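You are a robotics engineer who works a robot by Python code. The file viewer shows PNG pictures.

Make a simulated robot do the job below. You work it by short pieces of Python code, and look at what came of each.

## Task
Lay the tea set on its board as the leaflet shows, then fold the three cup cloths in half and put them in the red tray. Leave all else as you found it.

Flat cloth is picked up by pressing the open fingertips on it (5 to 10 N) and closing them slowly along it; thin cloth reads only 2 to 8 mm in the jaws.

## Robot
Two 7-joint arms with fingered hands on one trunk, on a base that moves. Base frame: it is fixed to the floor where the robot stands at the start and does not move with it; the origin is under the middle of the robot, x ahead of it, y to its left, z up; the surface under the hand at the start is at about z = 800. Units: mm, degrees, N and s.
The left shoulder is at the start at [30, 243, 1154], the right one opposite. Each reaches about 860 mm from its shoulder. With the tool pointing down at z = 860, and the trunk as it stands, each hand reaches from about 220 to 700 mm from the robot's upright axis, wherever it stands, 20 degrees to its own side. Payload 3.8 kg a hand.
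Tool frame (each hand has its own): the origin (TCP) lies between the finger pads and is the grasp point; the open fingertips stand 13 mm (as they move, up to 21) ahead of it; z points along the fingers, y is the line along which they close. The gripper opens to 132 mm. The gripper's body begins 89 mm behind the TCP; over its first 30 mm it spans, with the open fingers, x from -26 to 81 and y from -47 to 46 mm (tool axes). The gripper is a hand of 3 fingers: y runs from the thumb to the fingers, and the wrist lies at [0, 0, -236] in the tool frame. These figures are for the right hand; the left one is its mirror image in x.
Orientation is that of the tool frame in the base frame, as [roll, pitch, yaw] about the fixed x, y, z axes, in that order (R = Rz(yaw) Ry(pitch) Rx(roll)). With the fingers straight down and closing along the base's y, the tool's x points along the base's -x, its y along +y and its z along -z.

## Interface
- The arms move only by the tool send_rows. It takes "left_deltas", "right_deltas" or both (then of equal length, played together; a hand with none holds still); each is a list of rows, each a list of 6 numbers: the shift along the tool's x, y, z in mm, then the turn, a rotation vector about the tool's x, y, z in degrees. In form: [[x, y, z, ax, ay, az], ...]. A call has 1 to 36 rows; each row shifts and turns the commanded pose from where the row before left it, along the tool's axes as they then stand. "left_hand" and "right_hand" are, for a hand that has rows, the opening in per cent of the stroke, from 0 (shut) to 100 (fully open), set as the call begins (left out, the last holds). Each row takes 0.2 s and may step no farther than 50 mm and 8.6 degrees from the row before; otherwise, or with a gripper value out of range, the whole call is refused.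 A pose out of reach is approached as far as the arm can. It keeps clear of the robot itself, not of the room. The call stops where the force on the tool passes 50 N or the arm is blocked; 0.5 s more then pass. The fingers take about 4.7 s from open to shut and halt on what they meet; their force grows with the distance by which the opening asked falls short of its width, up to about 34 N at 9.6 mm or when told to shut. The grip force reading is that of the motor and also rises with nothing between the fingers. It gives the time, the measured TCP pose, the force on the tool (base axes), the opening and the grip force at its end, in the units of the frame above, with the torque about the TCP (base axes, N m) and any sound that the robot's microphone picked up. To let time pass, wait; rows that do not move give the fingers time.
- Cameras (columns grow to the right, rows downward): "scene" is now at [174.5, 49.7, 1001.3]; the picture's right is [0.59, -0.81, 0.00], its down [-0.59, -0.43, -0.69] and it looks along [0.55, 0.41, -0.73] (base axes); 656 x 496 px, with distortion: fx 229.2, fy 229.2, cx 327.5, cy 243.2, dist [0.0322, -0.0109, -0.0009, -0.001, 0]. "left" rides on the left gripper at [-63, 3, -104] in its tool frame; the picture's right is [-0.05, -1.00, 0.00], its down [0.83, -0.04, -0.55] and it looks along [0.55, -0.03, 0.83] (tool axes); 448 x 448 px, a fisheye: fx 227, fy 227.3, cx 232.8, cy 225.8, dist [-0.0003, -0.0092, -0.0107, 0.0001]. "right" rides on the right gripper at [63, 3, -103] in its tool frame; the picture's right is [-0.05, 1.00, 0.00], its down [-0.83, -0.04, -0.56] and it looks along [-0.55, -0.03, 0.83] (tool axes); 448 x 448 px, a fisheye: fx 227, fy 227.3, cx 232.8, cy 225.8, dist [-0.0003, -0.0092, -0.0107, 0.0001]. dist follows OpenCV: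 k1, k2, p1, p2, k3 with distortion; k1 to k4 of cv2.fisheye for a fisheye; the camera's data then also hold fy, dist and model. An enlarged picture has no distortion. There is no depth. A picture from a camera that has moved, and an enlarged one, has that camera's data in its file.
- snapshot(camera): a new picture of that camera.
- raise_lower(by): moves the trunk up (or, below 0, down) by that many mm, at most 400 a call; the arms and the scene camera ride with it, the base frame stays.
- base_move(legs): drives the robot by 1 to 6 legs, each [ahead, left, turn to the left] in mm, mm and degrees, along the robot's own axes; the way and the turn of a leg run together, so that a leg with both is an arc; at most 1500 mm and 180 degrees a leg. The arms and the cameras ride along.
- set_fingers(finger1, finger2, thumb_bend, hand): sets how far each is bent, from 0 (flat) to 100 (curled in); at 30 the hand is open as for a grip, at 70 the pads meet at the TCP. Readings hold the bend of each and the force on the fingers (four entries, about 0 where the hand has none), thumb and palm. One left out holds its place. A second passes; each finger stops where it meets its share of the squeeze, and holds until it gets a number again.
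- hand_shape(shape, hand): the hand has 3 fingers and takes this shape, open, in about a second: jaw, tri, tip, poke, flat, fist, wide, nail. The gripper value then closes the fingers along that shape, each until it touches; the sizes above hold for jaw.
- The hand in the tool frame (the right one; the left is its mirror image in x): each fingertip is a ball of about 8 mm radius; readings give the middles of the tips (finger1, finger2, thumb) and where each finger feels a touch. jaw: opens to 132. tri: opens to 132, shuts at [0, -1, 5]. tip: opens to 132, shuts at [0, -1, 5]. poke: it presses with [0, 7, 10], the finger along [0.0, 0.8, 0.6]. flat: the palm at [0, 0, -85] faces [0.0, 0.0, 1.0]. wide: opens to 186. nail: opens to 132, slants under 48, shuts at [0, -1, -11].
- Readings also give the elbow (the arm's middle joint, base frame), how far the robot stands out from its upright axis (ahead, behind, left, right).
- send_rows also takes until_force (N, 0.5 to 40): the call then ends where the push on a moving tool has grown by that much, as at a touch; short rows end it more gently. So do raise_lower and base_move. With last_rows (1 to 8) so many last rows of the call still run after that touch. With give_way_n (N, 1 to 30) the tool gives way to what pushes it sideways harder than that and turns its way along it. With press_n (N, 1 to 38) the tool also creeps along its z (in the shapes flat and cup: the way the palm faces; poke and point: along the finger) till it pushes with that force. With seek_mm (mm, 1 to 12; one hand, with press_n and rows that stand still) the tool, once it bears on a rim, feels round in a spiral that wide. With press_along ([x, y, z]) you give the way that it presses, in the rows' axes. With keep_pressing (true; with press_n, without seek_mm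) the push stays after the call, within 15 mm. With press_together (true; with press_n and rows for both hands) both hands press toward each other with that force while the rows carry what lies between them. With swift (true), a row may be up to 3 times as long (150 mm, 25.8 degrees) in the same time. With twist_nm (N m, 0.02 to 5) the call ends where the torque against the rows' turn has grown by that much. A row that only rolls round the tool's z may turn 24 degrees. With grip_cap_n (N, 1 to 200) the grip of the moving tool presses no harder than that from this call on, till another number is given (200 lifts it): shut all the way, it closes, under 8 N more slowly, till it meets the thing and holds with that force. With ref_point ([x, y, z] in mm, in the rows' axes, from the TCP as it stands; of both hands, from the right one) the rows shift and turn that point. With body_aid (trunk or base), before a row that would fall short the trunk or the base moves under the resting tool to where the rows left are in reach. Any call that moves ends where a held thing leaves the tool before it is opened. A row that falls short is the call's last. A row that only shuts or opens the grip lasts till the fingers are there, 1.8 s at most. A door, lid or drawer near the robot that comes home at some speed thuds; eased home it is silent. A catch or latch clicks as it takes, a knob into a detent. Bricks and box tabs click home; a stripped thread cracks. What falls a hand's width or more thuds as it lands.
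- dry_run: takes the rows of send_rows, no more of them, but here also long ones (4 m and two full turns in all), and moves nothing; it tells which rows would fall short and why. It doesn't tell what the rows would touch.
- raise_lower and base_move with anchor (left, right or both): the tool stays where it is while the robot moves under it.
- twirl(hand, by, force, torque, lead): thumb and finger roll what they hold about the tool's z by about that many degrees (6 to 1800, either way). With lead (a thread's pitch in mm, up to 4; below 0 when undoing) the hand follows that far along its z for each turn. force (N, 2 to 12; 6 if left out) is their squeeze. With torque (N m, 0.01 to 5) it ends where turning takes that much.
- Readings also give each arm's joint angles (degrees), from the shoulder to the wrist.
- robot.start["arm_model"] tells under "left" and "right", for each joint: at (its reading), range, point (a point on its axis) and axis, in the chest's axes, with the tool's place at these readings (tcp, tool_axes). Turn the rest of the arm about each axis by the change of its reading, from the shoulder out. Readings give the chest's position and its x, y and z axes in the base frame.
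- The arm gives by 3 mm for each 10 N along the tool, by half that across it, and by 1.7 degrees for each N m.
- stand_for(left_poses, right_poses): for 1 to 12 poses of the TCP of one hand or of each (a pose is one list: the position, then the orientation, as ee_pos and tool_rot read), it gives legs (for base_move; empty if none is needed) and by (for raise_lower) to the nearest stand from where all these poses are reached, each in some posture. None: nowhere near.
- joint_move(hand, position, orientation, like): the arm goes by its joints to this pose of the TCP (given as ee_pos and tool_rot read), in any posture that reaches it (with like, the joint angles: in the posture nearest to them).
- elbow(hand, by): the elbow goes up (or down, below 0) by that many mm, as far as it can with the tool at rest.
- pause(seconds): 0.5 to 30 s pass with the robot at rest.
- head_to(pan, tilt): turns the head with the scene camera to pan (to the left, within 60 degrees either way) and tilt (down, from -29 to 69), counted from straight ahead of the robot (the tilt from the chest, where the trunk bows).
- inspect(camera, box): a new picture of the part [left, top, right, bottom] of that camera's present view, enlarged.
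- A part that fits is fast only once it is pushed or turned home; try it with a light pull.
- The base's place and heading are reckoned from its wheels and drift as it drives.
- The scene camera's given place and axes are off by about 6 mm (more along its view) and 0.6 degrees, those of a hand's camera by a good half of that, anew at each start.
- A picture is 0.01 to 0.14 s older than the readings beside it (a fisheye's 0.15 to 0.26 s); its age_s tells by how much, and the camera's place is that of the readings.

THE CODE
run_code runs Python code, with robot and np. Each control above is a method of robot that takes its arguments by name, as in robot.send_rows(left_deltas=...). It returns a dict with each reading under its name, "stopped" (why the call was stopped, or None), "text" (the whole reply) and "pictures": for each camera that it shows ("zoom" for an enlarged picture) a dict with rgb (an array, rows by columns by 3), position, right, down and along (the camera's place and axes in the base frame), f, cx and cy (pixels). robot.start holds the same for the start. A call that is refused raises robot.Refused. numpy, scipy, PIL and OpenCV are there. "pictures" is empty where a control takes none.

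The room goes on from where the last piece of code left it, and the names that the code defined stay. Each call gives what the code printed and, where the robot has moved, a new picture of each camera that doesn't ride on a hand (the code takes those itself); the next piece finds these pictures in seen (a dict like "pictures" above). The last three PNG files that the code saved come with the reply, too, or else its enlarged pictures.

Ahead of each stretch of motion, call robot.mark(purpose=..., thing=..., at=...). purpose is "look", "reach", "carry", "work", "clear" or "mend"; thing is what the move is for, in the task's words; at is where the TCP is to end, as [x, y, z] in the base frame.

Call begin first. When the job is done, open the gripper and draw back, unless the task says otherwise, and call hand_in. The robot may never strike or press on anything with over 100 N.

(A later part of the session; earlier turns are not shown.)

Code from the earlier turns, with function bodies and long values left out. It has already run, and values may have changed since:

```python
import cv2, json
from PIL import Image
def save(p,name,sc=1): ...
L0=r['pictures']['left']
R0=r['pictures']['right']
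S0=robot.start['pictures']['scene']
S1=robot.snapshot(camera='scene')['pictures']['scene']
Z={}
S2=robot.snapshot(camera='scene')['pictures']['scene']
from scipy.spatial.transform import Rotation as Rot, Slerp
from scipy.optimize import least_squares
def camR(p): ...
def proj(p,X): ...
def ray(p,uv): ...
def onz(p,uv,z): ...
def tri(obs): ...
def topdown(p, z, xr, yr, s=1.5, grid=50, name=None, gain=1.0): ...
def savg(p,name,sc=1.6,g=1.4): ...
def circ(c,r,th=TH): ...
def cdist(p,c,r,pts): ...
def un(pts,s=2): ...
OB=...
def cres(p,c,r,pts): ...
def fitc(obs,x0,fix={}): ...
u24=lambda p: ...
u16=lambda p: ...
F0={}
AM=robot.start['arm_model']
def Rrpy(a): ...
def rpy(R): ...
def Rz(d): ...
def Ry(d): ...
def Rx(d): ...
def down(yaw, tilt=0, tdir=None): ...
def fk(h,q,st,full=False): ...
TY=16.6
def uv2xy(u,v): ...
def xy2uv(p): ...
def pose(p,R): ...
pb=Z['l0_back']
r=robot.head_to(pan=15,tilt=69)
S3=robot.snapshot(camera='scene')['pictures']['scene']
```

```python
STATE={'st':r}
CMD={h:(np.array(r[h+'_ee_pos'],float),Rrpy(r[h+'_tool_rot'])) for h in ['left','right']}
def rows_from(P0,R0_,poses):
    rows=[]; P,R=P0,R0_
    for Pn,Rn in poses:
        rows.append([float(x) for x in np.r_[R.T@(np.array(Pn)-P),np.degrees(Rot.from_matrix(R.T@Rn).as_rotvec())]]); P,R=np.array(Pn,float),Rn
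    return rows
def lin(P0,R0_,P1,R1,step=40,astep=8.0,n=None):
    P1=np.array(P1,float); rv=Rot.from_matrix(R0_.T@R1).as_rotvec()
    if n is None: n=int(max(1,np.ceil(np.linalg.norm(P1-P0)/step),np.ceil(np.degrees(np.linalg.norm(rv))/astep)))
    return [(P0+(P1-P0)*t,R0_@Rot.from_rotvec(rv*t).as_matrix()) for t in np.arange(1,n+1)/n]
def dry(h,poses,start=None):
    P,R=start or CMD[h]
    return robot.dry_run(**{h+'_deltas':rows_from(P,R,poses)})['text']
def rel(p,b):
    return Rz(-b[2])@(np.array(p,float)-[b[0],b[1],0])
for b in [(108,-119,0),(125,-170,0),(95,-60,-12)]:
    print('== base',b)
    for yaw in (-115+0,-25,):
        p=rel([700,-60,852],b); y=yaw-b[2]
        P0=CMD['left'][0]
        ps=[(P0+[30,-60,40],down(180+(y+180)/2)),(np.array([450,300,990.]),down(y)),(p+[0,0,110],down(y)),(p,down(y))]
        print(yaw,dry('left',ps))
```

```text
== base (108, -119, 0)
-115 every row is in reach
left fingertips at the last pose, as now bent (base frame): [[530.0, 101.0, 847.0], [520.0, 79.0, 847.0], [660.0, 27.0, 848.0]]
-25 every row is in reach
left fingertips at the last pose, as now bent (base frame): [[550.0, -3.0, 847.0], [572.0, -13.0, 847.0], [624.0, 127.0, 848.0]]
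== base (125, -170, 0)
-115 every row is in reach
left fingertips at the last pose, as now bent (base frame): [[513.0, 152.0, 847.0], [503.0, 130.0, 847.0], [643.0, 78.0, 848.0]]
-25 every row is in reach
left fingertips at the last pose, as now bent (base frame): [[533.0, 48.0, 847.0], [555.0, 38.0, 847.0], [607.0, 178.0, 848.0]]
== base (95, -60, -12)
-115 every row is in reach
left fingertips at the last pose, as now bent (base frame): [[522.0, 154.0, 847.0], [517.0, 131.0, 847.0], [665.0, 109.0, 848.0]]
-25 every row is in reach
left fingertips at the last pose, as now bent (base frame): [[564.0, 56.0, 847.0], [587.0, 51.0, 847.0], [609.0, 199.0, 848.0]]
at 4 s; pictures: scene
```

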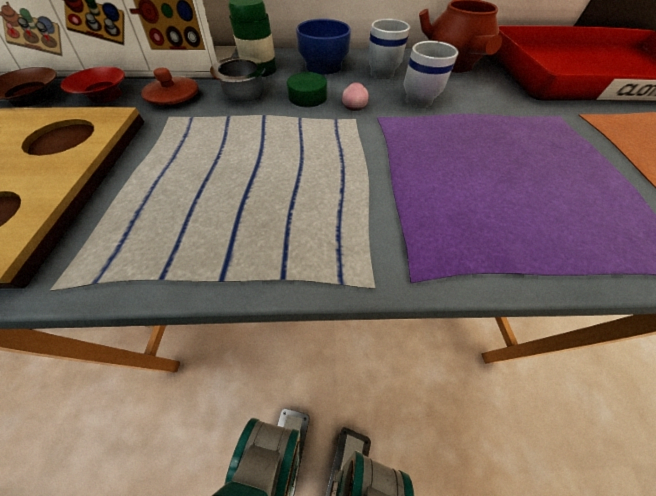

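```python
def puv(n,X): X=np.array(X); print(n,X.round(0),'uv',xy2uv(X).round(0))
for q in un([(550,553),(896,482)]): puv('table back edge R0',onz(Z['r0_pot'],q,800))
for q in un([(0,543),(630,438)]): puv('table back edge S2',onz(Z['s2_pot'],q,805))
puv('leaflet TR',tri([(S1,[(398.5,164.5)]),(S1,[(398.5,164.5)]),(R0,[(405,260)])])[0]) 
puv('leaflet foot L0 left',onz(L0,[(36,100)],800)); puv('leaflet foot L0 mid',onz(L0,[(240,3)],800))
puv('leaflet foot S1 right',onz(Z['s1_mid'],u16([(342,358)]),800))
X=tri([(Z['s2_tray'],un([(85,420)])),(Z['r0_pot'],un([(200,692)]))]); puv('tray BL rim',X[0]); print(X[1])
zr=X[0][2]
for n,q in [('FL',(405,618)),('FR',(1193,448)),('BR',(770,320))]: puv('tray '+n,onz(Z['s2_tray'],un([q]),zr))
puv('tray left rim R0',onz(Z['r0_pot'],un([(0,455)]),zr))
for k in F0: puv(k,F0[k][0][:3])
# leaflet plane from S1: top right corner on the plane through its foot
b=(108,-119,0)
P0=CMD['left'][0]
for n,p,y in [('pot hole',[274,596,870],-117),('caddy hole',[309,486,880],-30),('bowl hole',[340,383,860],-30),('sauc2',[395,656,820],-30),('sauc2',[395,656,820],-75),('FR',[225,350,830],-30),('FR',[225,350,830],-75),('FR',[225,350,930],-30),('FL',[158,566,830],-30),('FL',[158,566,830],10),('FM',[192,458,830],-30)]:
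    p=rel(p,b)
    ps=[(P0+[30,-60,40],down(180+(y+180)/2)),(np.array([450,300,990.]),down(-30)),(p+[0,0,90],down(y)),(p,down(y))]
    print(n,y,dry('left',ps).split('\n')[0])
```

```text
table back edge R0 [768.   6. 800.] uv [ 737. -213.]
table back edge R0 [731. 134. 800.] uv [739. -81.]
table back edge S2 [746. 133. 805.] uv [753. -85.]
table back edge S2 [784. -12. 805.] uv [ 748. -235.]
leaflet TR [ 374.  156. 1056.] uv [403.  42.]
leaflet foot L0 left [443. 721. 800.] uv [631. 565.]
leaflet foot L0 mid [520. 449. 800.] uv [627. 281.]
leaflet foot S1 right [558. 303. 800.] uv [622. 131.]
tray BL rim [ 773. -122.  849.] uv [ 706. -338.]
[1.8 1.8]
tray FL [ 595. -171.  849.] uv [ 522. -334.]
tray FR [ 675. -455.  849.] uv [ 517. -629.]
tray BR [ 849. -405.  849.] uv [ 698. -631.]
tray left rim R0 [ 641. -158.  849.] uv [ 569. -335.]
pot_rim [696. -60. 886.] uv [ 650. -256.]
cupA_rim [624.  48. 876.] uv [ 611. -132.]
cupB_rim [559. -14. 873.] uv [ 532. -173.]
cupB_foot [562. -14. 811.] uv [ 534. -174.]
cupA_foot [626.  49. 817.] uv [ 614. -132.]
pot_foot [703. -61. 814.] uv [ 657. -259.]
bowl_rim [618. 145. 868.] uv [634. -38.]
clid_top [530. 144. 828.] uv [549. -13.]
caddy_top [560. 231. 905.] uv [603.  61.]
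strainer [494. 227. 855.] uv [538.  77.]
plid [490. 346. 803.] uv [568. 192.]
dish [462. 445. 816.] uv [570. 294.]
sauc1 [427. 546. 816.] uv [565. 402.]
sauc2 [395. 656. 815.] uv [566. 516.]
hBR [340. 383. 813.] uv [435. 270.]
hBM [309. 486. 814.] uv [435. 378.]
hBL [274. 596. 812.] uv [433. 493.]
hFR [226. 350. 812.] uv [316. 271.]
hFM [192. 458. 814.] uv [315. 384.]
hFL [158. 566. 814.] uv [313. 498.]
pot hole -117 every row is in reach
caddy hole -30 every row is in reach
bowl hole -30 every row is in reach
sauc2 -30 every row is in reach
sauc2 -75 every row is in reach
FR -30 left hand would fall short: row 3, 4 (row 3: joint 2, 4 at its end (1 is at the shoulder); short by 95.0 mm and 0.0 degrees; another posture of the arm reaches the last pose; with body_aid the robot looks for a place from which the rows are in reach)
FR -75 every row is in reach
FR -30 every row is in reach
FL -30 every row is in reach
FL 10 every row is in reach
FM -30 left hand would fall short: row 3 (row 3: joint 2 at its end (1 is at the shoulder); short by 91.0 mm and 0.0 degrees; another posture of the arm reaches the last pose; with body_aid the robot looks for a place from which the rows are in reach)
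at 4 s; pictures: scene
```

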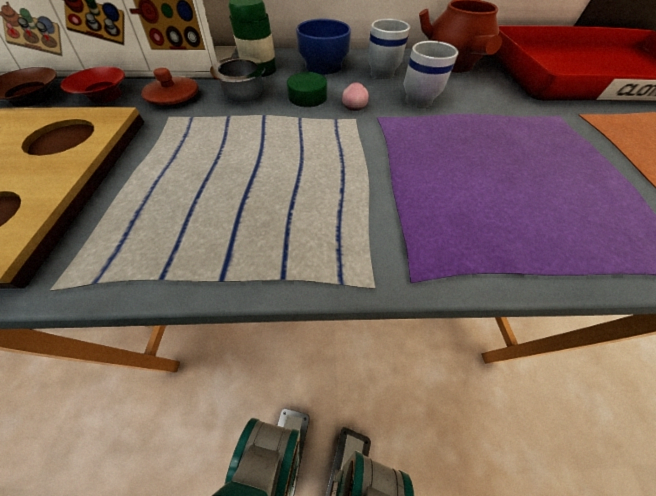

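```python
robot.mark(purpose='reach',thing='teapot',at=[459,327,939])
r=robot.base_move(legs=[[109,-121,0]])
print(r['text'])
r=robot.head_to(pan=20,tilt=32)
S4=robot.snapshot(camera='scene')['pictures']['scene']
L1=robot.snapshot(camera='left')['pictures']['left']; savg(L1,'a.png',2)
R1=robot.snapshot(camera='right')['pictures']['right']; savg(R1,'b.png',2)
print({k:v for k,v in S4.items() if k!='rgb'})
```

```text
time: 6.4
left_ee_pos: [460.0, 320.9, 939.2]
left_tool_rot: [179.5, -0.1, 179.9]
left_force: [0.0, -0.2, 0.2]
left_torque: [0.02, 0.0, 0.0]
left_opening: 131.8
left_grasp_force: 0.1
left_shape: jaw
left_bend: [30.0, 30.0, 30.0]
left_finger forces: [0.0, 0.0, 0.0, 0.0, 0.1, 0.0]
left_fingertips: [[-12.3, 74.5, 4.8], [12.5, 74.3, 4.2], [0.2, -75.6, 4.0]]
left_joint angles: [13.8, 110.0, -9.3, 115.8, -76.6, 73.1, -63.7]
left_elbow: [191.0, 420.9, 1256.2]
right_ee_pos: [479.5, -113.5, 1014.7]
right_tool_rot: [-179.7, -0.5, -180.0]
right_force: [0.1, -0.1, -0.2]
right_torque: [0.0, 0.01, 0.0]
right_opening: 131.8
right_grasp_force: 0.1
right_shape: jaw
right_bend: [30.0, 30.0, 30.0]
right_finger forces: [0.1, 0.1, 0.1, 0.1, 0.0, 0.0]
right_fingertips: [[12.5, 74.1, 5.2], [-11.8, 74.4, 5.3], [-0.4, -75.7, 4.4]]
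right_joint angles: [113.8, 39.3, -75.7, 108.0, 104.7, -87.6, 3.1]
right_elbow: [467.9, -411.1, 1257.8]
trunk travel left (down, up): [-455.0, 27.0]
robot x, y, heading: [110.8, -125.7, 0.4]
stands out: [440.0, 280.0, 620.0, 340.0]
chest position: [115.3, -125.6, 1159.5]
chest axes: [[0.9697, 0.0014, -0.2441], [-0.0013, 1.0, 0.0006], [0.2441, -0.0003, 0.9697]]
head pan, tilt: [14.9, 57.2]
{'position': array([ 305. ,  -92.5, 1024. ]), 'right': array([ 0.3437, -0.9391,  0.    ]), 'down': array([-0.4987, -0.1825, -0.8473]), 'along': array([ 0.7957,  0.2912, -0.5311]), 'f': 229.2, 'cx': 327.5, 'cy': 243.2, 'fy': 229.2, 'dist': array([ 0.0322, -0.0109, -0.0009, -0.001 ,  0.    ]), 'model': 'radial', 'age_s': 0.081}
at 8 s; pictures: scene, a.png, b.png
```

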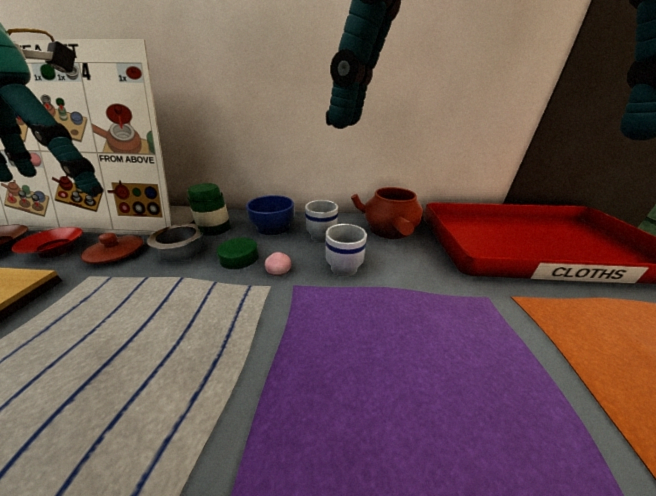

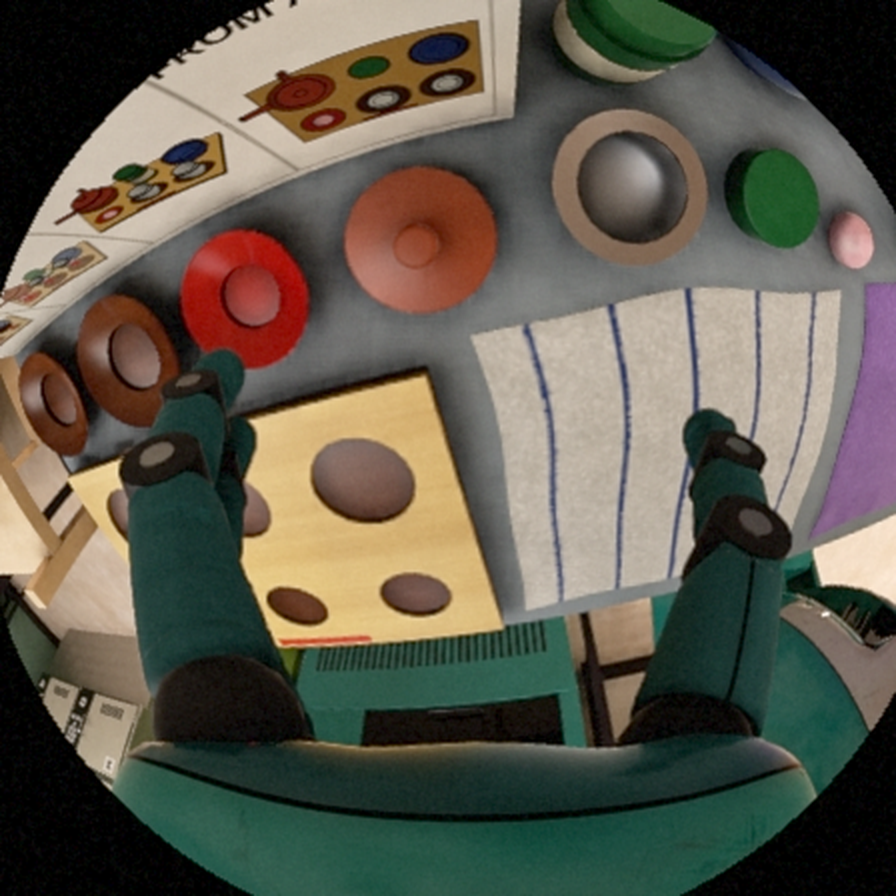

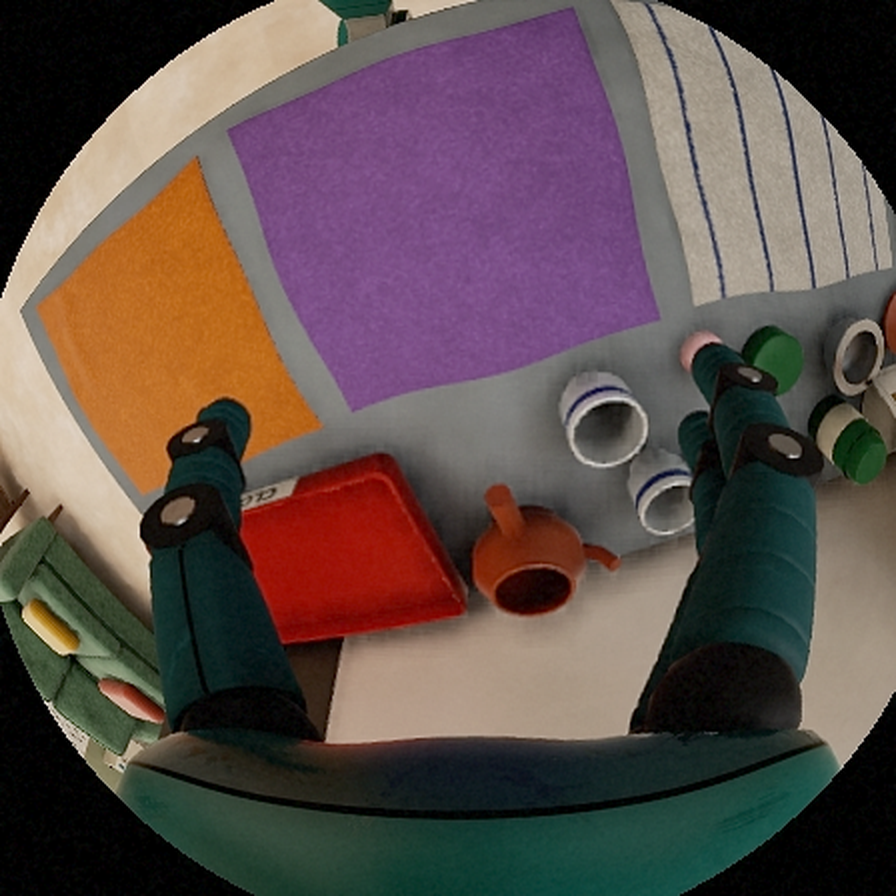

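```python
STATE['st']=r
V={}   # name -> dict(p,cam,stand,pose)
def addv(n,p,cam,stand,pose_): V[n]=dict(p=p,cam=cam,stand=stand,pose=pose_)
for n,p in Z.items():
    c={'s':'scene','r':'right','l':'left'}[n[0].lower()]; addv(n,p,c,0,n[:2].lower())
for n,p in [('S0',S0),('S1',S1),('S2',S2),('S3',S3)]: addv(n,p,'scene',0,n.lower())
addv('S4',S4,'scene',1,'s4'); addv('L1',L1,'left',1,'l1'); addv('R1',R1,'right',1,'r1')
STAND=1
def zoom(n,cam,box,pose_):
    p=robot.inspect(camera=cam,box=[int(round(b)) for b in box])['pictures']['zoom']; addv(n,p,cam,STAND,pose_); return p
zoom('s4_pot','scene',[295,175,440,285],'s4'); zoom('s4_mid','scene',[140,175,305,300],'s4'); zoom('s4_left','scene',[0,200,170,320],'s4')
zoom('l1_str','left',[265,45,375,145],'l1'); zoom('l1_plid','left',[160,70,270,180],'l1'); zoom('l1_board','left',[125,175,280,330],'l1'); zoom('l1_dish','left',[35,105,165,235],'l1'); zoom('l1_clid','left',[355,65,448,158],'l1')
zoom('r1_pot','right',[215,220,325,330],'r1'); zoom('r1_cups','right',[265,175,365,275],'r1'); zoom('r1_mid','right',[360,145,448,250],'r1')
savg(V['s4_pot']['p'],'a.png',2); savg(V['s4_mid']['p'],'b.png',2)
def mosaic(names,name,cols=2,s=1.4,g=1.4,over=None):
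    ims=[]
    for n in names:
        p=V[n]['p']; im=(255*(p['rgb']/255.)**(1/g)).astype(np.uint8)
        im=cv2.resize(im,None,fx=s,fy=s,interpolation=cv2.INTER_CUBIC)
        if over: over(n,im,s)
        cv2.putText(im,n,(4,16),0,0.55,(255,255,0),1); ims.append(im)
    H=max(i.shape[0] for i in ims); W=max(i.shape[1] for i in ims); rows=(len(ims)+cols-1)//cols
    out=np.zeros((H*rows,W*cols,3),np.uint8)
    for k,i in enumerate(ims): out[k//cols*H:k//cols*H+i.shape[0],k%cols*W:k%cols*W+i.shape[1]]=i
    Image.fromarray(out).save(name)
mosaic(['l1_str','l1_plid','l1_board','r1_pot'],'c.png',s=1.5)
```

```text
at 8 s; pictures: a.png, b.png, c.png
```

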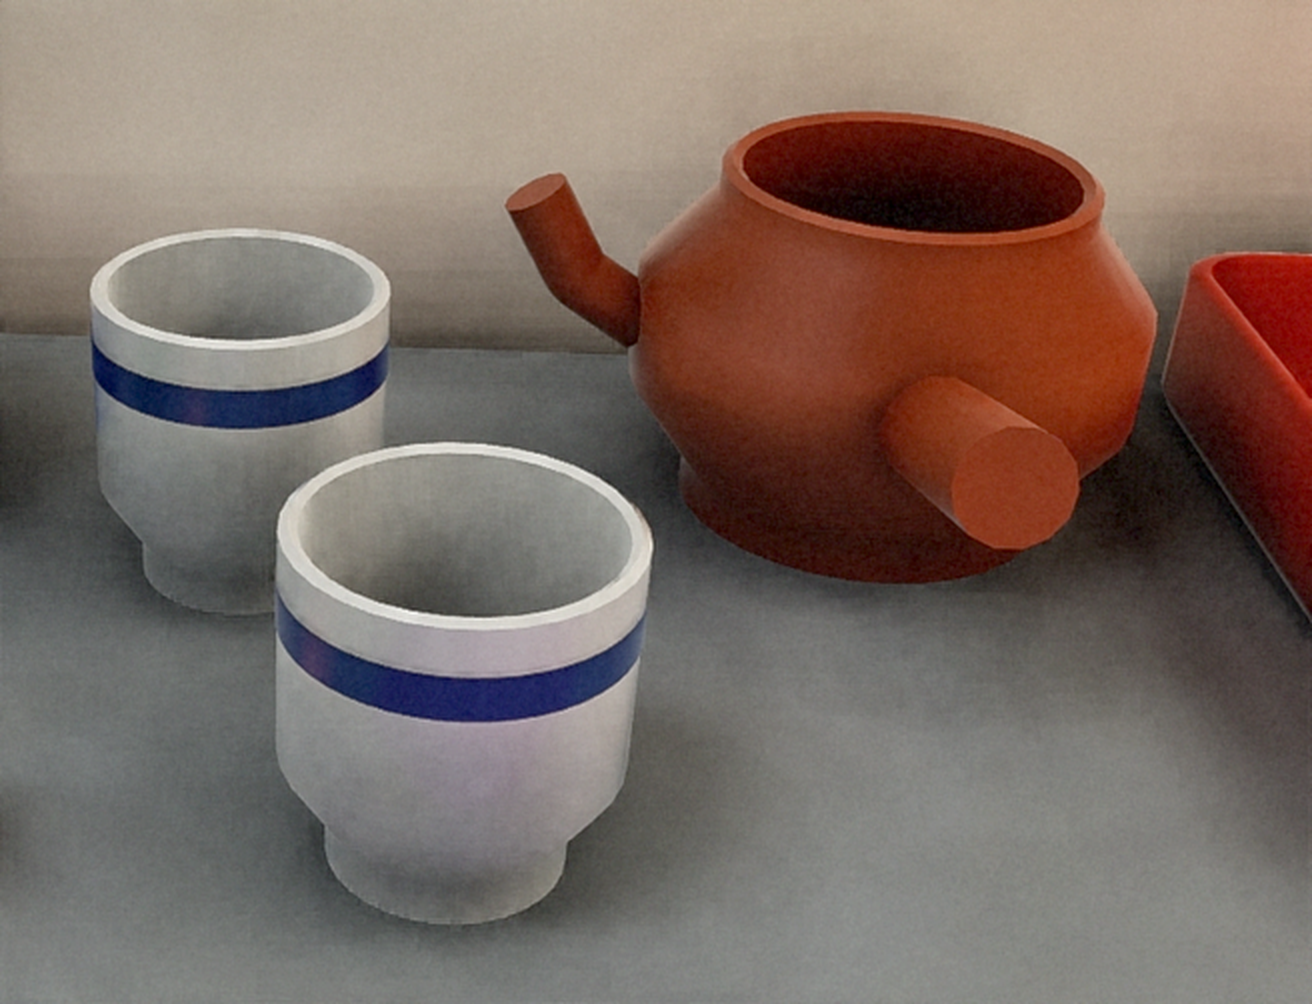

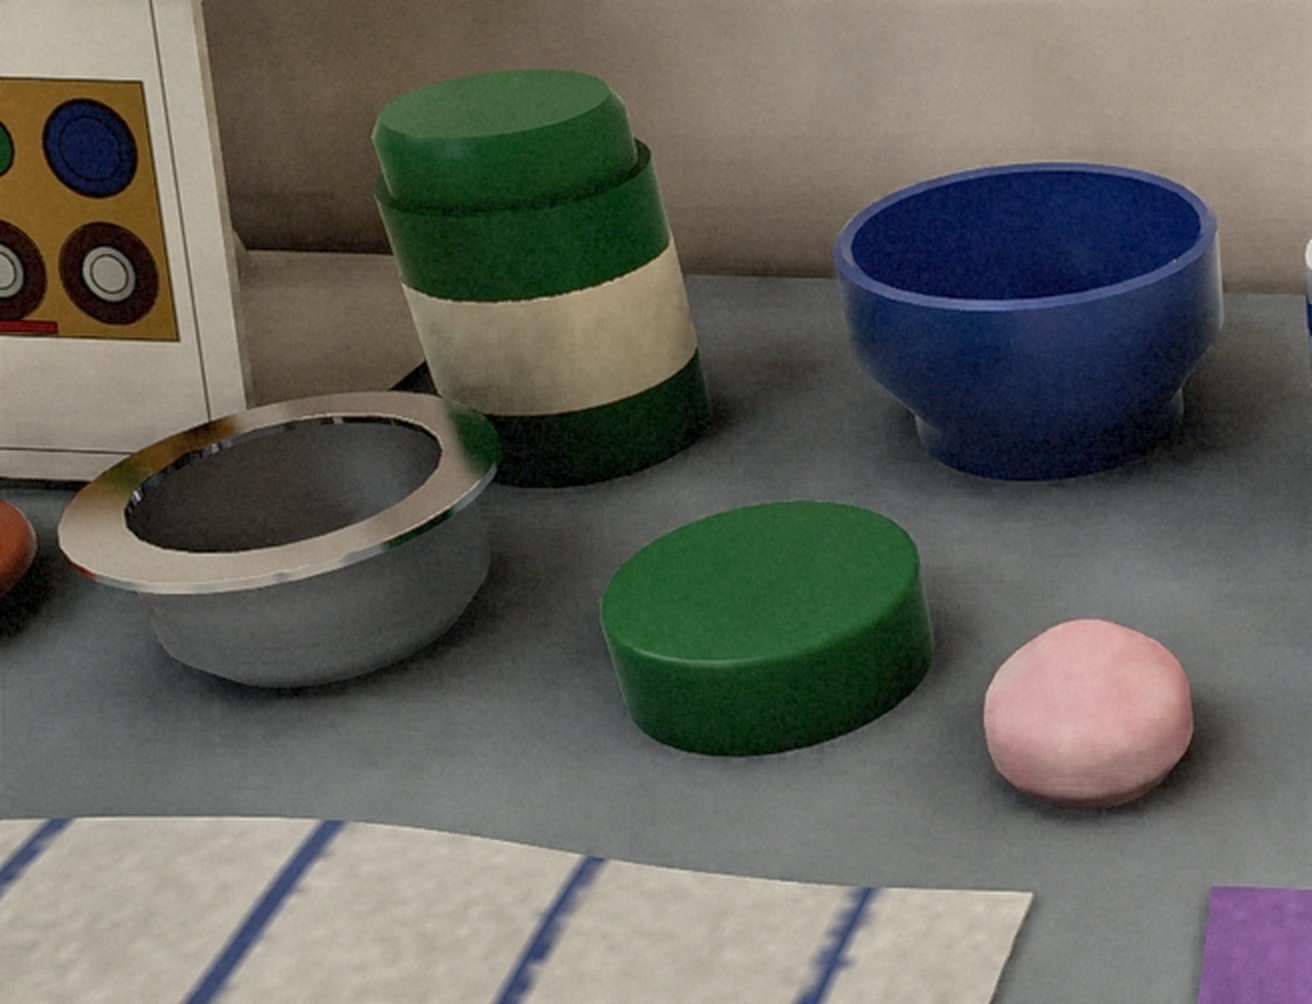

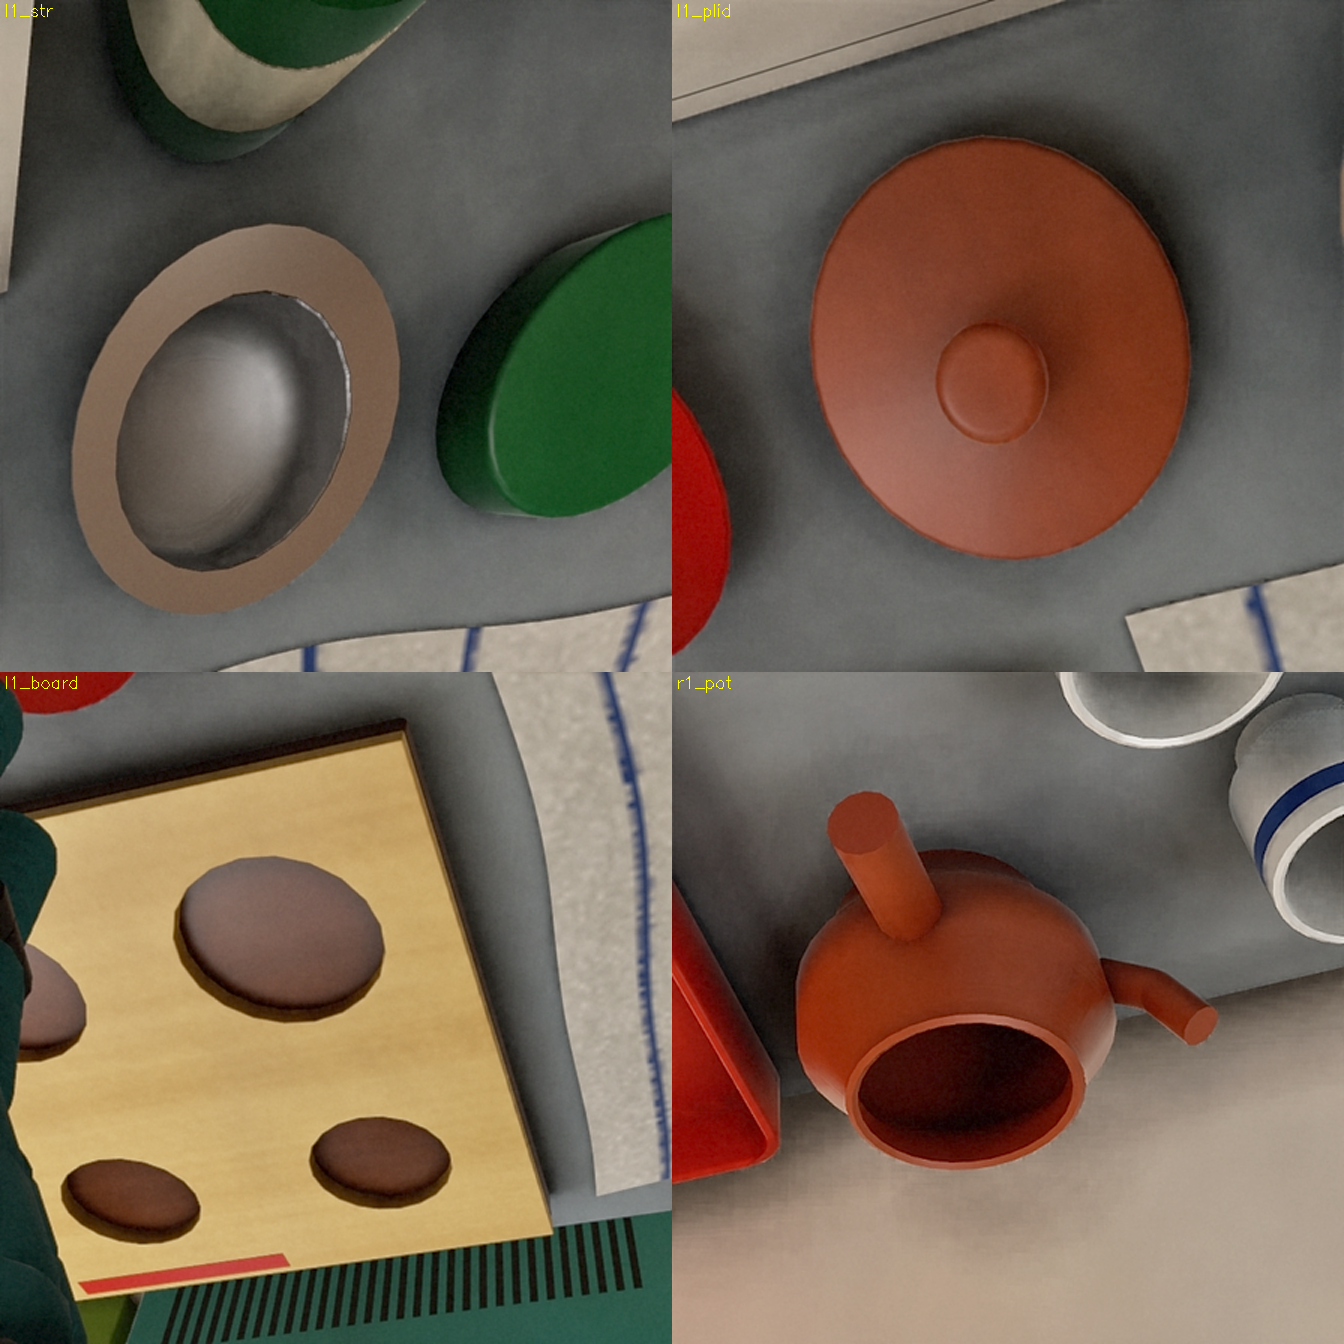

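```python
u15=lambda p,dx=0,dy=0:un(np.array(p,float)-[dx,dy],1.5)
u1=lambda p:np.array(p,float)
PT={
'sBL':[('s1_sauc',un([(996,785)])),('l0_board',u24([(1033,100)])),('l1_plid',u15([(1125,617)],672)),('S3',un([(335,234)])),('S0',u1([(291,168)]))],
'sBR':[('s2_mid',un([(1184,678)])),('r0_mid',un([(149,110)])),('s4_mid',un([(1033,893)])),('S3',un([(712,238)])),('R1',un([(695,306)])),('L1',un([(841,293)])),('S0',u1([(457,200)]))],
'sFL':[('l1_board',u15([(597,1196)],0,672)),('S3',un([(103,580)])),('R0',un([(765,78)])),('S0',u1([(173,285)]))],
'sFR':[('S3',un([(750,576)])),('R0',un([(442,119)])),('S2',un([(557,902)])),('S0',u1([(454,395)]))],
'pBL':[('r0_mid',un([(42,153)])),('s4_mid',un([(1213,886)])),('S3',un([(756,236)])),('S2',un([(500,496)])),('R1',un([(661,319)])),('L1',un([(864,283)])),('S0',u1([(480,204)]))],
'pFL':[('S3',un([(821,565)])),('R0',un([(401,141)])),('S2',un([(633,837)])),('R1',un([(576,8)])),('S0',u1([(502,407)]))],
'pFR':[('R0',un([(132,293)])),('S2',un([(1020,602)])),('R1',un([(228,129)]))],
'pBR':[('R0',un([(260,512)])),('s2_tray',un([(545,795)])),('R1',un([(352,412)])),('S4',u1([(490,298)]))],
'oBL':[('s2_tray',un([(625,765)])),('R1',un([(322,427)])),('S3',un([(1158,229)])),('S4',u1([(512,297)]))],
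'oFL':[('R0',un([(115,312)])),('S2',un([(1044,579)])),('R1',un([(197,156)]))],
'bBR':[('s1_board',un([(1247,267)])),('s1_sauc',un([(874,709)])),('l0_board',u24([(949,180)])),('l1_board',u15([(403,739)],0,672)),('S3',un([(272,214)]))],
'bFR':[('s1_board',un([(625,878)])),('l0_board',u24([(905,833)])),('l1_board',u15([(553,1234)],0,672))],
'bFL':[('s1_board',un([(79,339)])),('l0_board',u24([(178,944)]))],
'bBL':[('s1_board',un([(730,96)])),('L0',un([(122,357)])),('L1',un([(70,478)]))],
'handle':[('s2_pot',un([(1047,410)])),('r0_pot',un([(198,432)])),('s4_pot',un([(1015,487)])),('r1_pot',u15([(863,823)],672,672))],
'spout':[('s2_pot',un([(502,267)])),('r0_pot',un([(550,603)])),('s4_pot',un([(537,192)])),('r1_pot',u15([(1202,1026)],672,672))],
'sweet':[('r0_pot',un([(765,62)])),('r0_mid',un([(185,243)])),('s2_mid',un([(1155,566)])),('s4_mid',un([(1089,714)])),('L1',un([(851,239)]))],
}
CI={k:list(o) for k,(o,x0) in OB.items()}
CI['pot_rim']+=[('s4_pot',un([(723,160),(1104,200),(860,111),(940,245)])),('r1_pot',u15([(846,1097),(1086,1085),(975,1014),(960,1170)],672,672))]
CI['cupA_rim']+=[('s4_pot',un([(91,292),(391,290),(245,229),(240,350)]))]
CI['cupB_rim']+=[('s4_pot',un([(277,530),(653,540),(450,442),(475,629)]))]
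CI['cupB_foot']+=[('s4_pot',un([(330,872),(440,924),(562,865),(380,912),(510,912)]))]
CI['pot_foot']+=[('s4_pot',un([(682,500),(780,562),(905,584),(1010,562)]))]
CI['bowl_rim']+=[('s4_mid',un([(835,258),(1218,225),(1070,162),(990,310)]))]
CI['bowl_foot']=[('s4_mid',un([(920,440),(1020,480),(1182,420),(1110,468)])),('s2_mid',un([(838,455),(915,476),(1065,415),(1000,462)])),('s1_mid',u16([(720,405),(800,453),(870,463)])),('r0_mid',un([(320,485),(430,432),(495,450)]))]
CI['clid_top']+=[('s4_mid',un([(601,605),(919,555),(800,501),(710,662)]))]
CI['clid_bot']=[('s4_mid',un([(640,730),(740,756),(850,728),(932,655)])),('s2_mid',un([(745,678),(810,693),(900,672),(988,605)])),('r0_mid',un([(342,225),(400,150),(465,130),(530,150)])),('l1_str',u15([(437,420),(445,470),(470,340)]))]
CI['caddy_top']+=[('s4_mid',un([(380,115),(612,90),(540,69),(450,137)]))]
CI['caddy_bot']=[('s4_mid',un([(500,485),(560,487),(650,467),(708,425)])),('s2_mid',un([(530,576),(600,551),(638,512)])),('l1_str',u15([(140,125),(200,162),(250,155)]))]
CI['strainer']+=[('s4_mid',un([(58,535),(502,445),(370,391),(190,582)])),('l1_str',u15([(72,460),(400,370),(272,224),(195,615)]))]
CI['plid']+=[('l1_plid',u15([(810,340),(1191,355),(985,136),(1010,560)],672))]
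CI['hBR']+=[('l1_board',u15([(173,930),(385,945),(265,856),(290,1023)],0,672))]
CI['hFR']+=[('l1_board',u15([(310,1160),(451,1165),(380,1117),(385,1208)],0,672))]
CI['hFM']+=[('l1_board',u15([(61,1193),(200,1210),(120,1159),(145,1244)],0,672))]
X={}
for k,o in PT.items(): X['P:'+k]=tri([(V[n]['p'],q) for n,q in o])[0]
init={'bowl_foot':[630,148,803,32],'clid_bot':[535,148,803,29],'caddy_bot':[600,255,803,28],'caddy_top':[600,255,890,24],'strainer':[520,245,835,37],'bowl_rim':[630,148,860,45]}
for k in CI: X['C:'+k]=np.array(init[k] if k in init else F0[k][0],float)
X['zT']=np.array([802.]); X['zB']=np.array([818.])
ZCON={**{'P:'+k:('zT',1.) for k in PT if k[0] in 'spo' and k not in('spout','sweet')},**{'C:'+k:('zT',0.) for k in CI if k.endswith('_foot') or k.endswith('_bot')},**{'P:'+k:('zB',0.) for k in PT if k[0]=='b'},**{'C:'+k:('zB',0.) for k in CI if k[0]=='h'}}
REFSTAND=1
def vkeys(n):
    v=V[n]; ks=['M:'+v['cam'],'A:'+v['pose'],'B:%d'%v['stand']]
    for k,d in zip(ks,(6,6,3)):
        if k not in X: X[k]=np.zeros(d)
    return ks
def rv2R(v): return cv2.Rodrigues(np.radians(np.asarray(v,float)))[0]
def cp(n,x=None):
    x=x or X; v=V[n]; p=v['p']; ks=vkeys(n); m,a,b=[x[k] if k in x else X[k] for k in ks]
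    if 'R0' not in v: v['R0']=camR(p).T
    R=v['R0']; pos=p['position']+R@m[:3]; R=rv2R(a[3:])@R@rv2R(m[3:]); pos=pos+a[:3]
    Rb=rv2R([0,0,b[2]]); pos=Rb@pos+[b[0],b[1],0]; R=Rb@R
    q=dict(p); q['position']=pos; q['right'],q['down'],q['along']=R.T; return q
_rc={}
def rays_cam(n,pts):
    key=(n,pts.tobytes())
    if key not in _rc:
        p=V[n]['p']; Rm=camR(p); _rc[key]=ray(p,pts)@Rm.T
    return _rc[key]
def blocks():
    B=[]
    for k,o in PT.items():
        for n,q in o:
            def f(x,k=k,n=n,q=q):
                c=cp(n,x); d=rays_cam(n,q)[0]; R=np.array([c['right'],c['down'],c['along']]); e=R@(x['P:'+k]-c['position']); D=np.linalg.norm(e)
                sg=np.hypot(0.25,0.6*D/c['f'])*(3 if k=='sweet' else 1)
                return np.cross(e,d)/sg
            B.append((['P:'+k]+vkeys(n),f,('P',k,n)))
    for k,o in CI.items():
        for n,q in o:
            def f(x,k=k,n=n,q=q):
                c=cp(n,x); R=np.array([c['right'],c['down'],c['along']]); d=rays_cam(n,q)@R; C=x['C:'+k]
                t=(C[2]-c['position'][2])/d[:,2]; P=c['position']+d*t[:,None]; e=P[:,:2]-C[:2]; rr=np.linalg.norm(e,axis=1); nn=e/rr[:,None]
                g=np.sqrt(1+((nn*d[:,:2]).sum(1)/d[:,2])**2)
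                sg=np.hypot(0.25,0.6*np.abs(t)/c['f'])*np.sqrt(max(1,len(q)/6))
                return (rr-C[3])/g/sg
            B.append((['C:'+k]+vkeys(n),f,('C',k,n)))
    for k,(z,o) in ZCON.items():
        if k in X: B.append(([k,z],lambda x,k=k,z=z,o=o:np.array([(x[k][2]-x[z][0]-o)/0.4]),('Z',k)))
    for k in list(X):
        if k[:2]=='M:': s=np.array([5,5,8,.5,.5,.5]) if 'scene' in k else np.array([2.5,2.5,3.5,.35,.35,.35])
        elif k[:2]=='A:': s=np.array([1,1,1,.12,.12,.12]) if k[2]=='s' else np.array([2,2,2,.25,.25,.25])
        elif k[:2]=='B:': s=np.array([.01,.01,.001]) if int(k[2:])==REFSTAND else np.array([10,10,.7])
        else: continue
        B.append(([k],lambda x,k=k,s=s:x[k]/s,('prior',k)))
    return B+EXTRA
EXTRA=[]
def ba(iters=8,free=None,verbose=True):
    B=blocks(); keys=[k for k in X if (free is None or free(k))]
    B=[b for b in B if any(k in keys for k in b[0])]
    off={}; N=0
    for k in keys: off[k]=N; N+=len(X[k])
    for it in range(iters):
        H=np.eye(N)*1e-4; g=np.zeros(N); cost=0; rep=[]
        for ks,f,tag in B:
            x={k:X[k].copy() for k in ks}; r0=f(x); J=[]; idx=[]
            for k in ks:
                if k not in off: continue
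                for i in range(len(X[k])):
                    x[k][i]+=1e-3; J.append((f(x)-r0)/1e-3); x[k][i]-=1e-3; idx.append(off[k]+i)
            J=np.array(J).T; w=np.ones(len(r0)) if tag[0] in('prior','Z','E') else 1/np.sqrt(1+(r0/1.5)**2)**(1 if it<2 else 1.6)
            H[np.ix_(idx,idx)]+=J.T@(J*w[:,None]); g[idx]+=J.T@(w*r0); cost+=(w*r0**2).sum(); rep.append((float(np.sqrt((r0**2).mean())),tag))
        d=-np.linalg.solve(H,g); mx=np.abs(d).max()
        if mx>15: d*=15/mx
        for k in keys: X[k]=X[k]+d[off[k]:off[k]+len(X[k])]
        if mx<0.02: break
    if verbose: print('cost',round(cost),'last step',round(mx,2),'worst',[(round(a,1),t) for a,t in sorted(rep,key=lambda a:-a[0])[:6]])
ba(14)
np.set_printoptions(suppress=True,precision=1,linewidth=150)
for k in X: print(k,X[k].round(2 if k[:2] in('M:','A:','B:') else 1), xy2uv(X[k]).round(0) if k[:2] in('P:','C:') else '')
```

```text
cost 125 last step 0.02 worst [(2.9, ('C', 'caddy_top', 's1_mid')), (1.6, ('C', 'dish', 's1_sauc')), (1.4, ('C', 'bowl_foot', 's1_mid')), (1.3, ('C', 'strainer', 's1_mid')), (1.3, ('C', 'sauc2', 's1_sauc')), (1.2, ('P', 'bBL', 'L1'))]
P:sBL [437.7 315.2 799.5] [510. 177.]
P:sBR [507.8  65.3 799.9] [505. -83.]
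P:sFL [194.4 250.8 799.8] [258. 185.]
P:sFR [264.    1.2 799.7] [253. -74.]
P:pBL [520.2  37.1 799.5] [ 509. -113.]
P:pFL [277.  -27.5 799.6] [ 258. -105.]
P:pFR [ 346.9 -276.6  799.7] [ 253. -364.]
P:pBR [ 590.  -212.4  799.7] [ 505. -372.]
P:oBL [ 602.6 -240.7  799.7] [ 509. -403.]
P:oFL [ 359.7 -306.2  799.7] [ 257. -396.]
P:bBR [420.  338.7 817.2] [499. 205.]
P:bFR [190.6 271.6 817.4] [260. 206.]
P:bFL [ 94.7 597.  817.4] [261. 545.]
P:bBL [325.4 664.3 817.2] [502. 544.]
P:handle [638.1 -96.6 856.3] [ 584. -275.]
P:spout [716.    5.6 866.1] [ 688. -199.]
P:sweet [545.2  75.1 809.3] [544. -84.]
C:pot_rim [736.5 -66.8 872.9  37.6] [ 687. -274.]
C:cupA_rim [660.6  49.5 860.5  29.1] [ 647. -141.]
C:cupB_rim [584.2 -17.1 860.8  29.1] [ 555. -183.]
C:cupB_foot [583.9 -16.8 798.7  20.5] [ 555. -183.]
C:cupA_foot [660.3  49.7 798.7  20.5] [ 647. -141.]
C:pot_foot [738.1 -67.  798.6  39.3] [ 688. -275.]
C:bowl_rim [662.7 155.3 848.4  44.8] [679. -40.]
C:clid_top [550.1 149.7 819.5  29.6] [570. -14.]
C:caddy_top [615.5 258.6 881.6  23.8] [664.  72.]
C:strainer [530.7 246.  832.1  38.6] [579.  84.]
C:plid [491.4 344.  806.5  39.2] [569. 189.]
C:dish [463.6 439.9 819.1  40. ] [570. 289.]
C:sauc1 [429.1 539.3 819.   47.6] [565. 394.]
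C:sauc2 [398.2 645.5 818.1  47.7] [566. 505.]
C:hBR [343.9 378.8 817.4  34.8] [438. 265.]
C:hBM [314.4 479.6 817.4  30.8] [438. 370.]
C:hBL [280.1 584.3 817.4  41.1] [435. 480.]
C:hFR [232.8 346.3 817.3  28.7] [322. 265.]
C:hFM [201.8 451.7 817.5  28.8] [322. 375.]
C:hFL [168.6 557.  817.4  23.4] [321. 486.]
C:bowl_foot [663.1 155.5 798.7  33.1] [680. -40.]
C:clid_bot [549.3 149.5 798.8  29.3] [569. -14.]
C:caddy_bot [614.1 257.2 798.7  28. ] [662.  71.]
zT [798.7] 
zB [817.4] 
M:scene [-3.2 -0.8  8.8 -0.1  0.5 -0.5] 
A:s1 [-0.2 -0.1  0.4 -0.   0.  -0. ] 
B:0 [ 2.1 -0.9 -0.1] 
M:left [ 1.4  0.5  1.8  0.1  0.3 -0. ] 
A:l0 [-0.3 -0.6 -0.3 -0.   0.1  0.1] 
A:l1 [-0.3 -0.3 -0.  -0.1 -0.1 -0. ] 
B:1 [-0.  0.  0.] 
A:s3 [ 0.1 -0.  -0.1  0.   0.1  0. ] 
A:s0 [ 0.3  0.3 -0.1  0.1 -0.  -0. ] 
A:s2 [-0.2 -0.1 -0.1 -0.1 -0.   0. ] 
M:right [ 0.3  3.  -1.1 -0.4  0.1  0.2] 
A:r0 [ 0.5  0.1  1.1  0.  -0.1 -0. ] 
A:s4 [-0.2  0.1 -0.4  0.  -0.   0. ] 
A:r1 [ 1.   0.   0.3  0.1 -0.1 -0. ]
at 8 s; pictures: none, as the robot has not moved
```

```python
def sil(n,pts,c):
    p=cp(n); out=[]
    for d in ray(p,pts):
        e=np.array(c[:2])-p['position'][:2]; t=e@d[:2]/(d[:2]@d[:2]); P=p['position']+t*d
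        out.append((round(float(np.linalg.norm(P[:2]-c[:2])),1),round(float(P[2]-X['zT'][0]),1)))
    return out
print('pot',sil('s4_pot',un([(723,183),(645,250),(636,290),(630,365),(683,455),(1100,222),(1157,318),(1148,370),(1125,440)]),X['C:pot_rim']))
print('pot r1',sil('r1_pot',u15([(798,985),(798,1050),(1116,1015)],672,672),X['C:pot_rim']))
print('cupB',sil('s4_pot',un([(276,600),(276,740),(285,780),(326,822),(645,620),(630,760),(620,795),(567,842)]),X['C:cupB_rim']))
print('bowl',sil('s4_mid',un([(838,280),(850,340),(870,372),(915,412),(1222,300),(1215,345),(1183,390)]),X['C:bowl_rim']))
print('caddy',sil('s4_mid',un([(373,135),(383,175),(375,190),(402,285),(624,105),(636,140),(651,155),(673,240),(698,350)]),X['C:caddy_bot']))
print('strainer',sil('s4_mid',un([(140,595),(155,640),(490,500),(491,560)]),X['C:strainer']))
print('sweet',sil('s4_mid',un([(984,715),(1194,715),(1090,619),(1090,809)]),X['P:sweet']))
print('plid knob',sil('s1_sauc',un([(1019,560),(1097,560),(1020,585),(1095,585),(1025,605),(1089,605),(1058,545)]),X['C:plid']))
print('knob top',tri([(cp('s1_sauc'),un([(1058,543)])),(cp('l1_plid'),u15([(990,383)],672))]))
print('dish foot',sil('s1_sauc',un([(682,570),(824,565)]),X['C:dish']))
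print('sauc1 foot',sil('s1_sauc',un([(394,510),(555,500)]),X['C:sauc1']))
# recess depth of the board from the far wall of hBR
c=X['C:hBR']; print('recess floor',fitc([(cp('s1_sauc'),un([(530,708),(450,717),(380,750),(620,722)]))],[c[0],c[1],811,c[3]],fix={'x':c[0],'y':c[1],'r':c[3]}))
c=X['C:sauc1']; print('saucer recess',fitc([(cp('s1_sauc'),un([(397,472),(554,450),(490,428)])),(cp('L0'),un([(241,170),(328,162),(285,120),(280,210)]))],[c[0],c[1],812,23]))
c=X['C:dish']; print('dish recess',fitc([(cp('s1_sauc'),un([(688,535),(815,530),(755,502)])),(cp('L0'),un([(443,95),(524,95),(483,61),(484,130)]))],[c[0],c[1],812,18]))
c=X['C:strainer']; print('strainer inner',fitc([(cp('l1_str'),u15([(116,460),(352,395),(262,291),(205,571)]))],c,fix={'z':c[2]}))
c=X['C:pot_rim']; print('pot inner',fitc([(cp('r1_pot'),u15([(859,1097),(1073,1085),(975,1023),(960,1161)],672,672))],c,fix={'z':c[2]}))
for q in un([(0,333),(630,354)]): puv('table back edge',onz(cp('s4_pot'),q,798.7))
t=tri([(cp('s2_tray'),un([(85,420)])),(cp('r0_pot'),un([(200,692)])),(cp('s4_pot'),un([(1205,260)])),(cp('r1_pot'),u15([(772,1155)],672,672))]); puv('tray BL',t[0]); zr=t[0][2]
puv('tray left rim',onz(cp('r1_pot'),u15([(672,940)],672,672),zr))
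for n,q in [('FL',(405,618)),('FR',(1193,448)),('BR',(770,320))]: puv('tray '+n,onz(cp('s2_tray'),un([q]),zr))
a=X['P:handle'][:2]-X['C:pot_rim'][:2]; b_=X['P:spout'][:2]-X['C:pot_rim'][:2]
print('handle',np.degrees(np.arctan2(a[1],a[0])),'spout',np.degrees(np.arctan2(b_[1],b_[0])))
a=X['P:bBL'][:2]-X['P:bBR'][:2]; print('board left dir',np.degrees(np.arctan2(a[1],a[0])))
```

```text
pot [(37.0, 69.0), (51.4, 53.5), (52.4, 44.3), (52.0, 26.7), (38.3, 5.4), (37.6, 69.9), (52.3, 52.6), (53.0, 41.4), (52.0, 25.2)]
pot r1 [(51.8, 26.3), (52.3, 54.8), (51.6, 57.0)]
cupB [(29.0, 48.8), (28.8, 21.7), (27.3, 13.4), (20.2, 4.3), (29.1, 49.3), (29.3, 22.5), (28.4, 15.2), (20.6, 3.7)]
bowl [(44.8, 43.3), (44.7, 27.9), (41.6, 18.7), (32.9, 6.0), (44.4, 29.0), (41.9, 16.7), (33.0, 4.3)]
caddy [(25.7, 80.4), (26.2, 71.4), (28.6, 68.4), (29.4, 45.8), (25.4, 79.4), (26.1, 70.9), (28.5, 67.0), (28.9, 45.7), (28.6, 16.5)]
strainer [(30.6, 18.6), (31.4, 8.3), (32.9, 18.6), (29.6, 4.4)]
sweet [(18.6, 14.5), (19.3, 7.6), (2.4, 31.5), (2.0, -12.2)]
plid knob [(10.3, 27.9), (10.6, 28.8), (9.9, 20.4), (10.2, 21.4), (8.4, 14.4), (8.8, 15.3), (0.0, 32.7)]
knob top (array([492.1, 344.2, 831.5]), array([0.2, 0.2]))
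dish foot [(21.2, -0.5), (21.0, -1.5)]
sauc1 foot [(26.4, -2.5), (23.9, -6.2)]
recess floor (array([343.9, 378.8, 812.1,  34.8]), 0.75)
saucer recess (array([428.9, 539. , 809.7,  24.6]), 0.12)
dish recess (array([463.4, 440.2, 809. ,  19.1]), 0.19)
strainer inner (array([530.8, 245.8, 832.1,  27.9]), 0.02)
pot inner (array([736.1, -66.8, 872.9,  33.3]), 0.14)
table back edge [745. 148. 799.] uv [757. -71.]
table back edge [791.  -4. 799.] uv [ 757. -230.]
tray BL [ 815. -133.  835.] uv [ 743. -360.]
tray left rim [ 701. -158.  835.] uv [ 627. -352.]
tray FL [ 629. -184.  835.] uv [ 550. -355.]
tray FR [ 723. -495.  835.] uv [ 551. -681.]
tray BR [ 907. -439.  835.] uv [ 744. -679.]
handle -163.1707416430097 spout 105.81312928946491
board left dir 106.1979831623352
at 8 s; pictures: none, as the robot has not moved
```

```python
LOG=[]
def upd(r):
    if 'left_ee_pos' in r: STATE['st']=r; LOG.append(r)
    return r
def cur(h):
    s=STATE['st']; return np.array(s[h+'_ee_pos'],float),Rrpy(s[h+'_tool_rot'])
def show(r,hs=('left',),more=False):
    print('t',r.get('time'),'stopped',r['stopped'],'| sound' if 'sound' in r['text'] else '',[l for l in r['text'].split('\n') if not l.startswith(('left_','right_','time','trunk','robot x','stands','chest','head'))])
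    for h in hs:
        print(' ',h,r[h+'_ee_pos'],r[h+'_tool_rot'],'F',r[h+'_force'],'T',r[h+'_torque'],'open',r[h+'_opening'],'grip',r[h+'_grasp_force'])
        print('    q',r[h+'_joint angles'],'ff',r[h+'_finger forces'],'tips',r[h+'_fingertips'], 'elb',r[h+'_elbow'])
def smooth(P0,R0_,wps,step=42,astep=7.5,rad=45,n=None,ease=(2.0,2.0)):
    # wps: list of (P,R); corners rounded; eased ends
    pts=[(np.array(P0,float),R0_)]+[(np.array(p,float),R) for p,R in wps]
    dense=[]; 
    for (a,Ra),(b,Rb) in zip(pts[:-1],pts[1:]):
        rv=Rot.from_matrix(Ra.T@Rb).as_rotvec(); m=int(max(2,np.linalg.norm(b-a)/2,np.degrees(np.linalg.norm(rv))/0.4))
        for t in np.arange(m)/m: dense.append(np.r_[a+(b-a)*t,Rot.from_matrix(Ra@Rot.from_rotvec(rv*t).as_matrix()).as_quat()])
    dense.append(np.r_[pts[-1][0],Rot.from_matrix(pts[-1][1]).as_quat()]); D=np.array(dense)
    for i in range(1,len(D)):
        if D[i,3:]@D[i-1,3:]<0: D[i,3:]*=-1
    k=int(rad/2); S=D.copy()
    for i in range(len(D)):
        w=min(k,i,len(D)-1-i); 
        if w>0: ww=np.hanning(2*w+3)[1:-1]; S[i]=ww@D[i-w:i+w+1]/ww.sum()
    S[:,3:]/=np.linalg.norm(S[:,3:],axis=1)[:,None]
    Q=Rot.from_quat(S[:,3:]); da=np.degrees((Q[:-1].inv()*Q[1:]).magnitude()); dp=np.linalg.norm(np.diff(S[:,:3],axis=0),axis=1)
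    s=np.r_[0,np.cumsum(np.maximum(np.maximum(dp/step,da/astep),1e-6))]; L=s[-1]
    e0,e1=ease
    if n is None: n=int(np.ceil(L+(e0+e1)/2))
    tt=np.arange(n)+.5; v=np.minimum(1,np.minimum(tt/max(e0,1e-3),(n-tt)/max(e1,1e-3))); u=np.cumsum(v)/v.sum()*L
    out=[]
    for x in u:
        q=np.array([np.interp(x,s,S[:,j]) for j in range(7)]); out.append((q[:3],Rot.from_quat(q[3:]).as_matrix()))
    return out
def go(h,wps,opening=None,other=None,check=True,start=None,hold=0,sm={},**kw):
    P,R=start or cur(h); ps=smooth(P,R,wps,**sm); ps+= [ps[-1]]*hold
    args={h+'_deltas':rows_from(P,R,ps)}
    if other:
        o='right' if h=='left' else 'left'; Po,Ro=cur(o); sm2=dict(sm); sm2['n']=min(len(ps),other.get('n',len(ps)))
        po=smooth(Po,Ro,other['wps'],**sm2); po+=[po[-1]]*(len(ps)-len(po)); args[o+'_deltas']=rows_from(Po,Ro,po)
    assert len(ps)<=36,len(ps)
    if check:
        t=robot.dry_run(**args)['text']
        if not t.startswith('every row'): print('NOT MOVED:',t); return None
        if check=='only': print(len(ps),'rows',t); return None
    if opening is not None: args[h+'_hand']=float(np.clip(opening/1.32,0,100))
    if other and other.get('opening') is not None: args[o+'_hand']=float(np.clip(other['opening']/1.32,0,100))
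    r=upd(robot.send_rows(**args,**kw)); show(r,(h,) if not other else ('left','right')); print('    err',(np.array(r[h+'_ee_pos'])-ps[-1][0]).round(1),len(ps),'rows'); return r
def W(u,v,z): return np.r_[uv2xy(u,v),z]
puv('post top',tri([(cp('S1'),[(131,250)]),(cp('L0'),[(27,268)])])[0])
Rp=down(-32,12,-32); pot=X['C:pot_rim'][:2]*.5+X['C:pot_foot'][:2]*.5
wp=[(W(520,60,985),down(235)),(W(600,-170,990),down(300,6,-32)),(np.r_[pot,837]-Rp[:,2]*105,Rp)]
go('left',wp,opening=121,other=dict(wps=[([430,-440,1010],cur('right')[1])],n=12),check='only')
```

```text
post top [231. 724. 899.] uv [428. 628.]
22 rows every row is in reach
left fingertips at the last pose, as now bent (base frame): [[670.0, -112.0, 933.0], [690.0, -125.0, 938.0], [759.0, 8.0, 936.0]]
right fingertips at the last pose, as now bent (base frame): [[418.0, -366.0, 1005.0], [442.0, -366.0, 1004.0], [430.0, -515.0, 1006.0]]
at 8 s; pictures: scene
```

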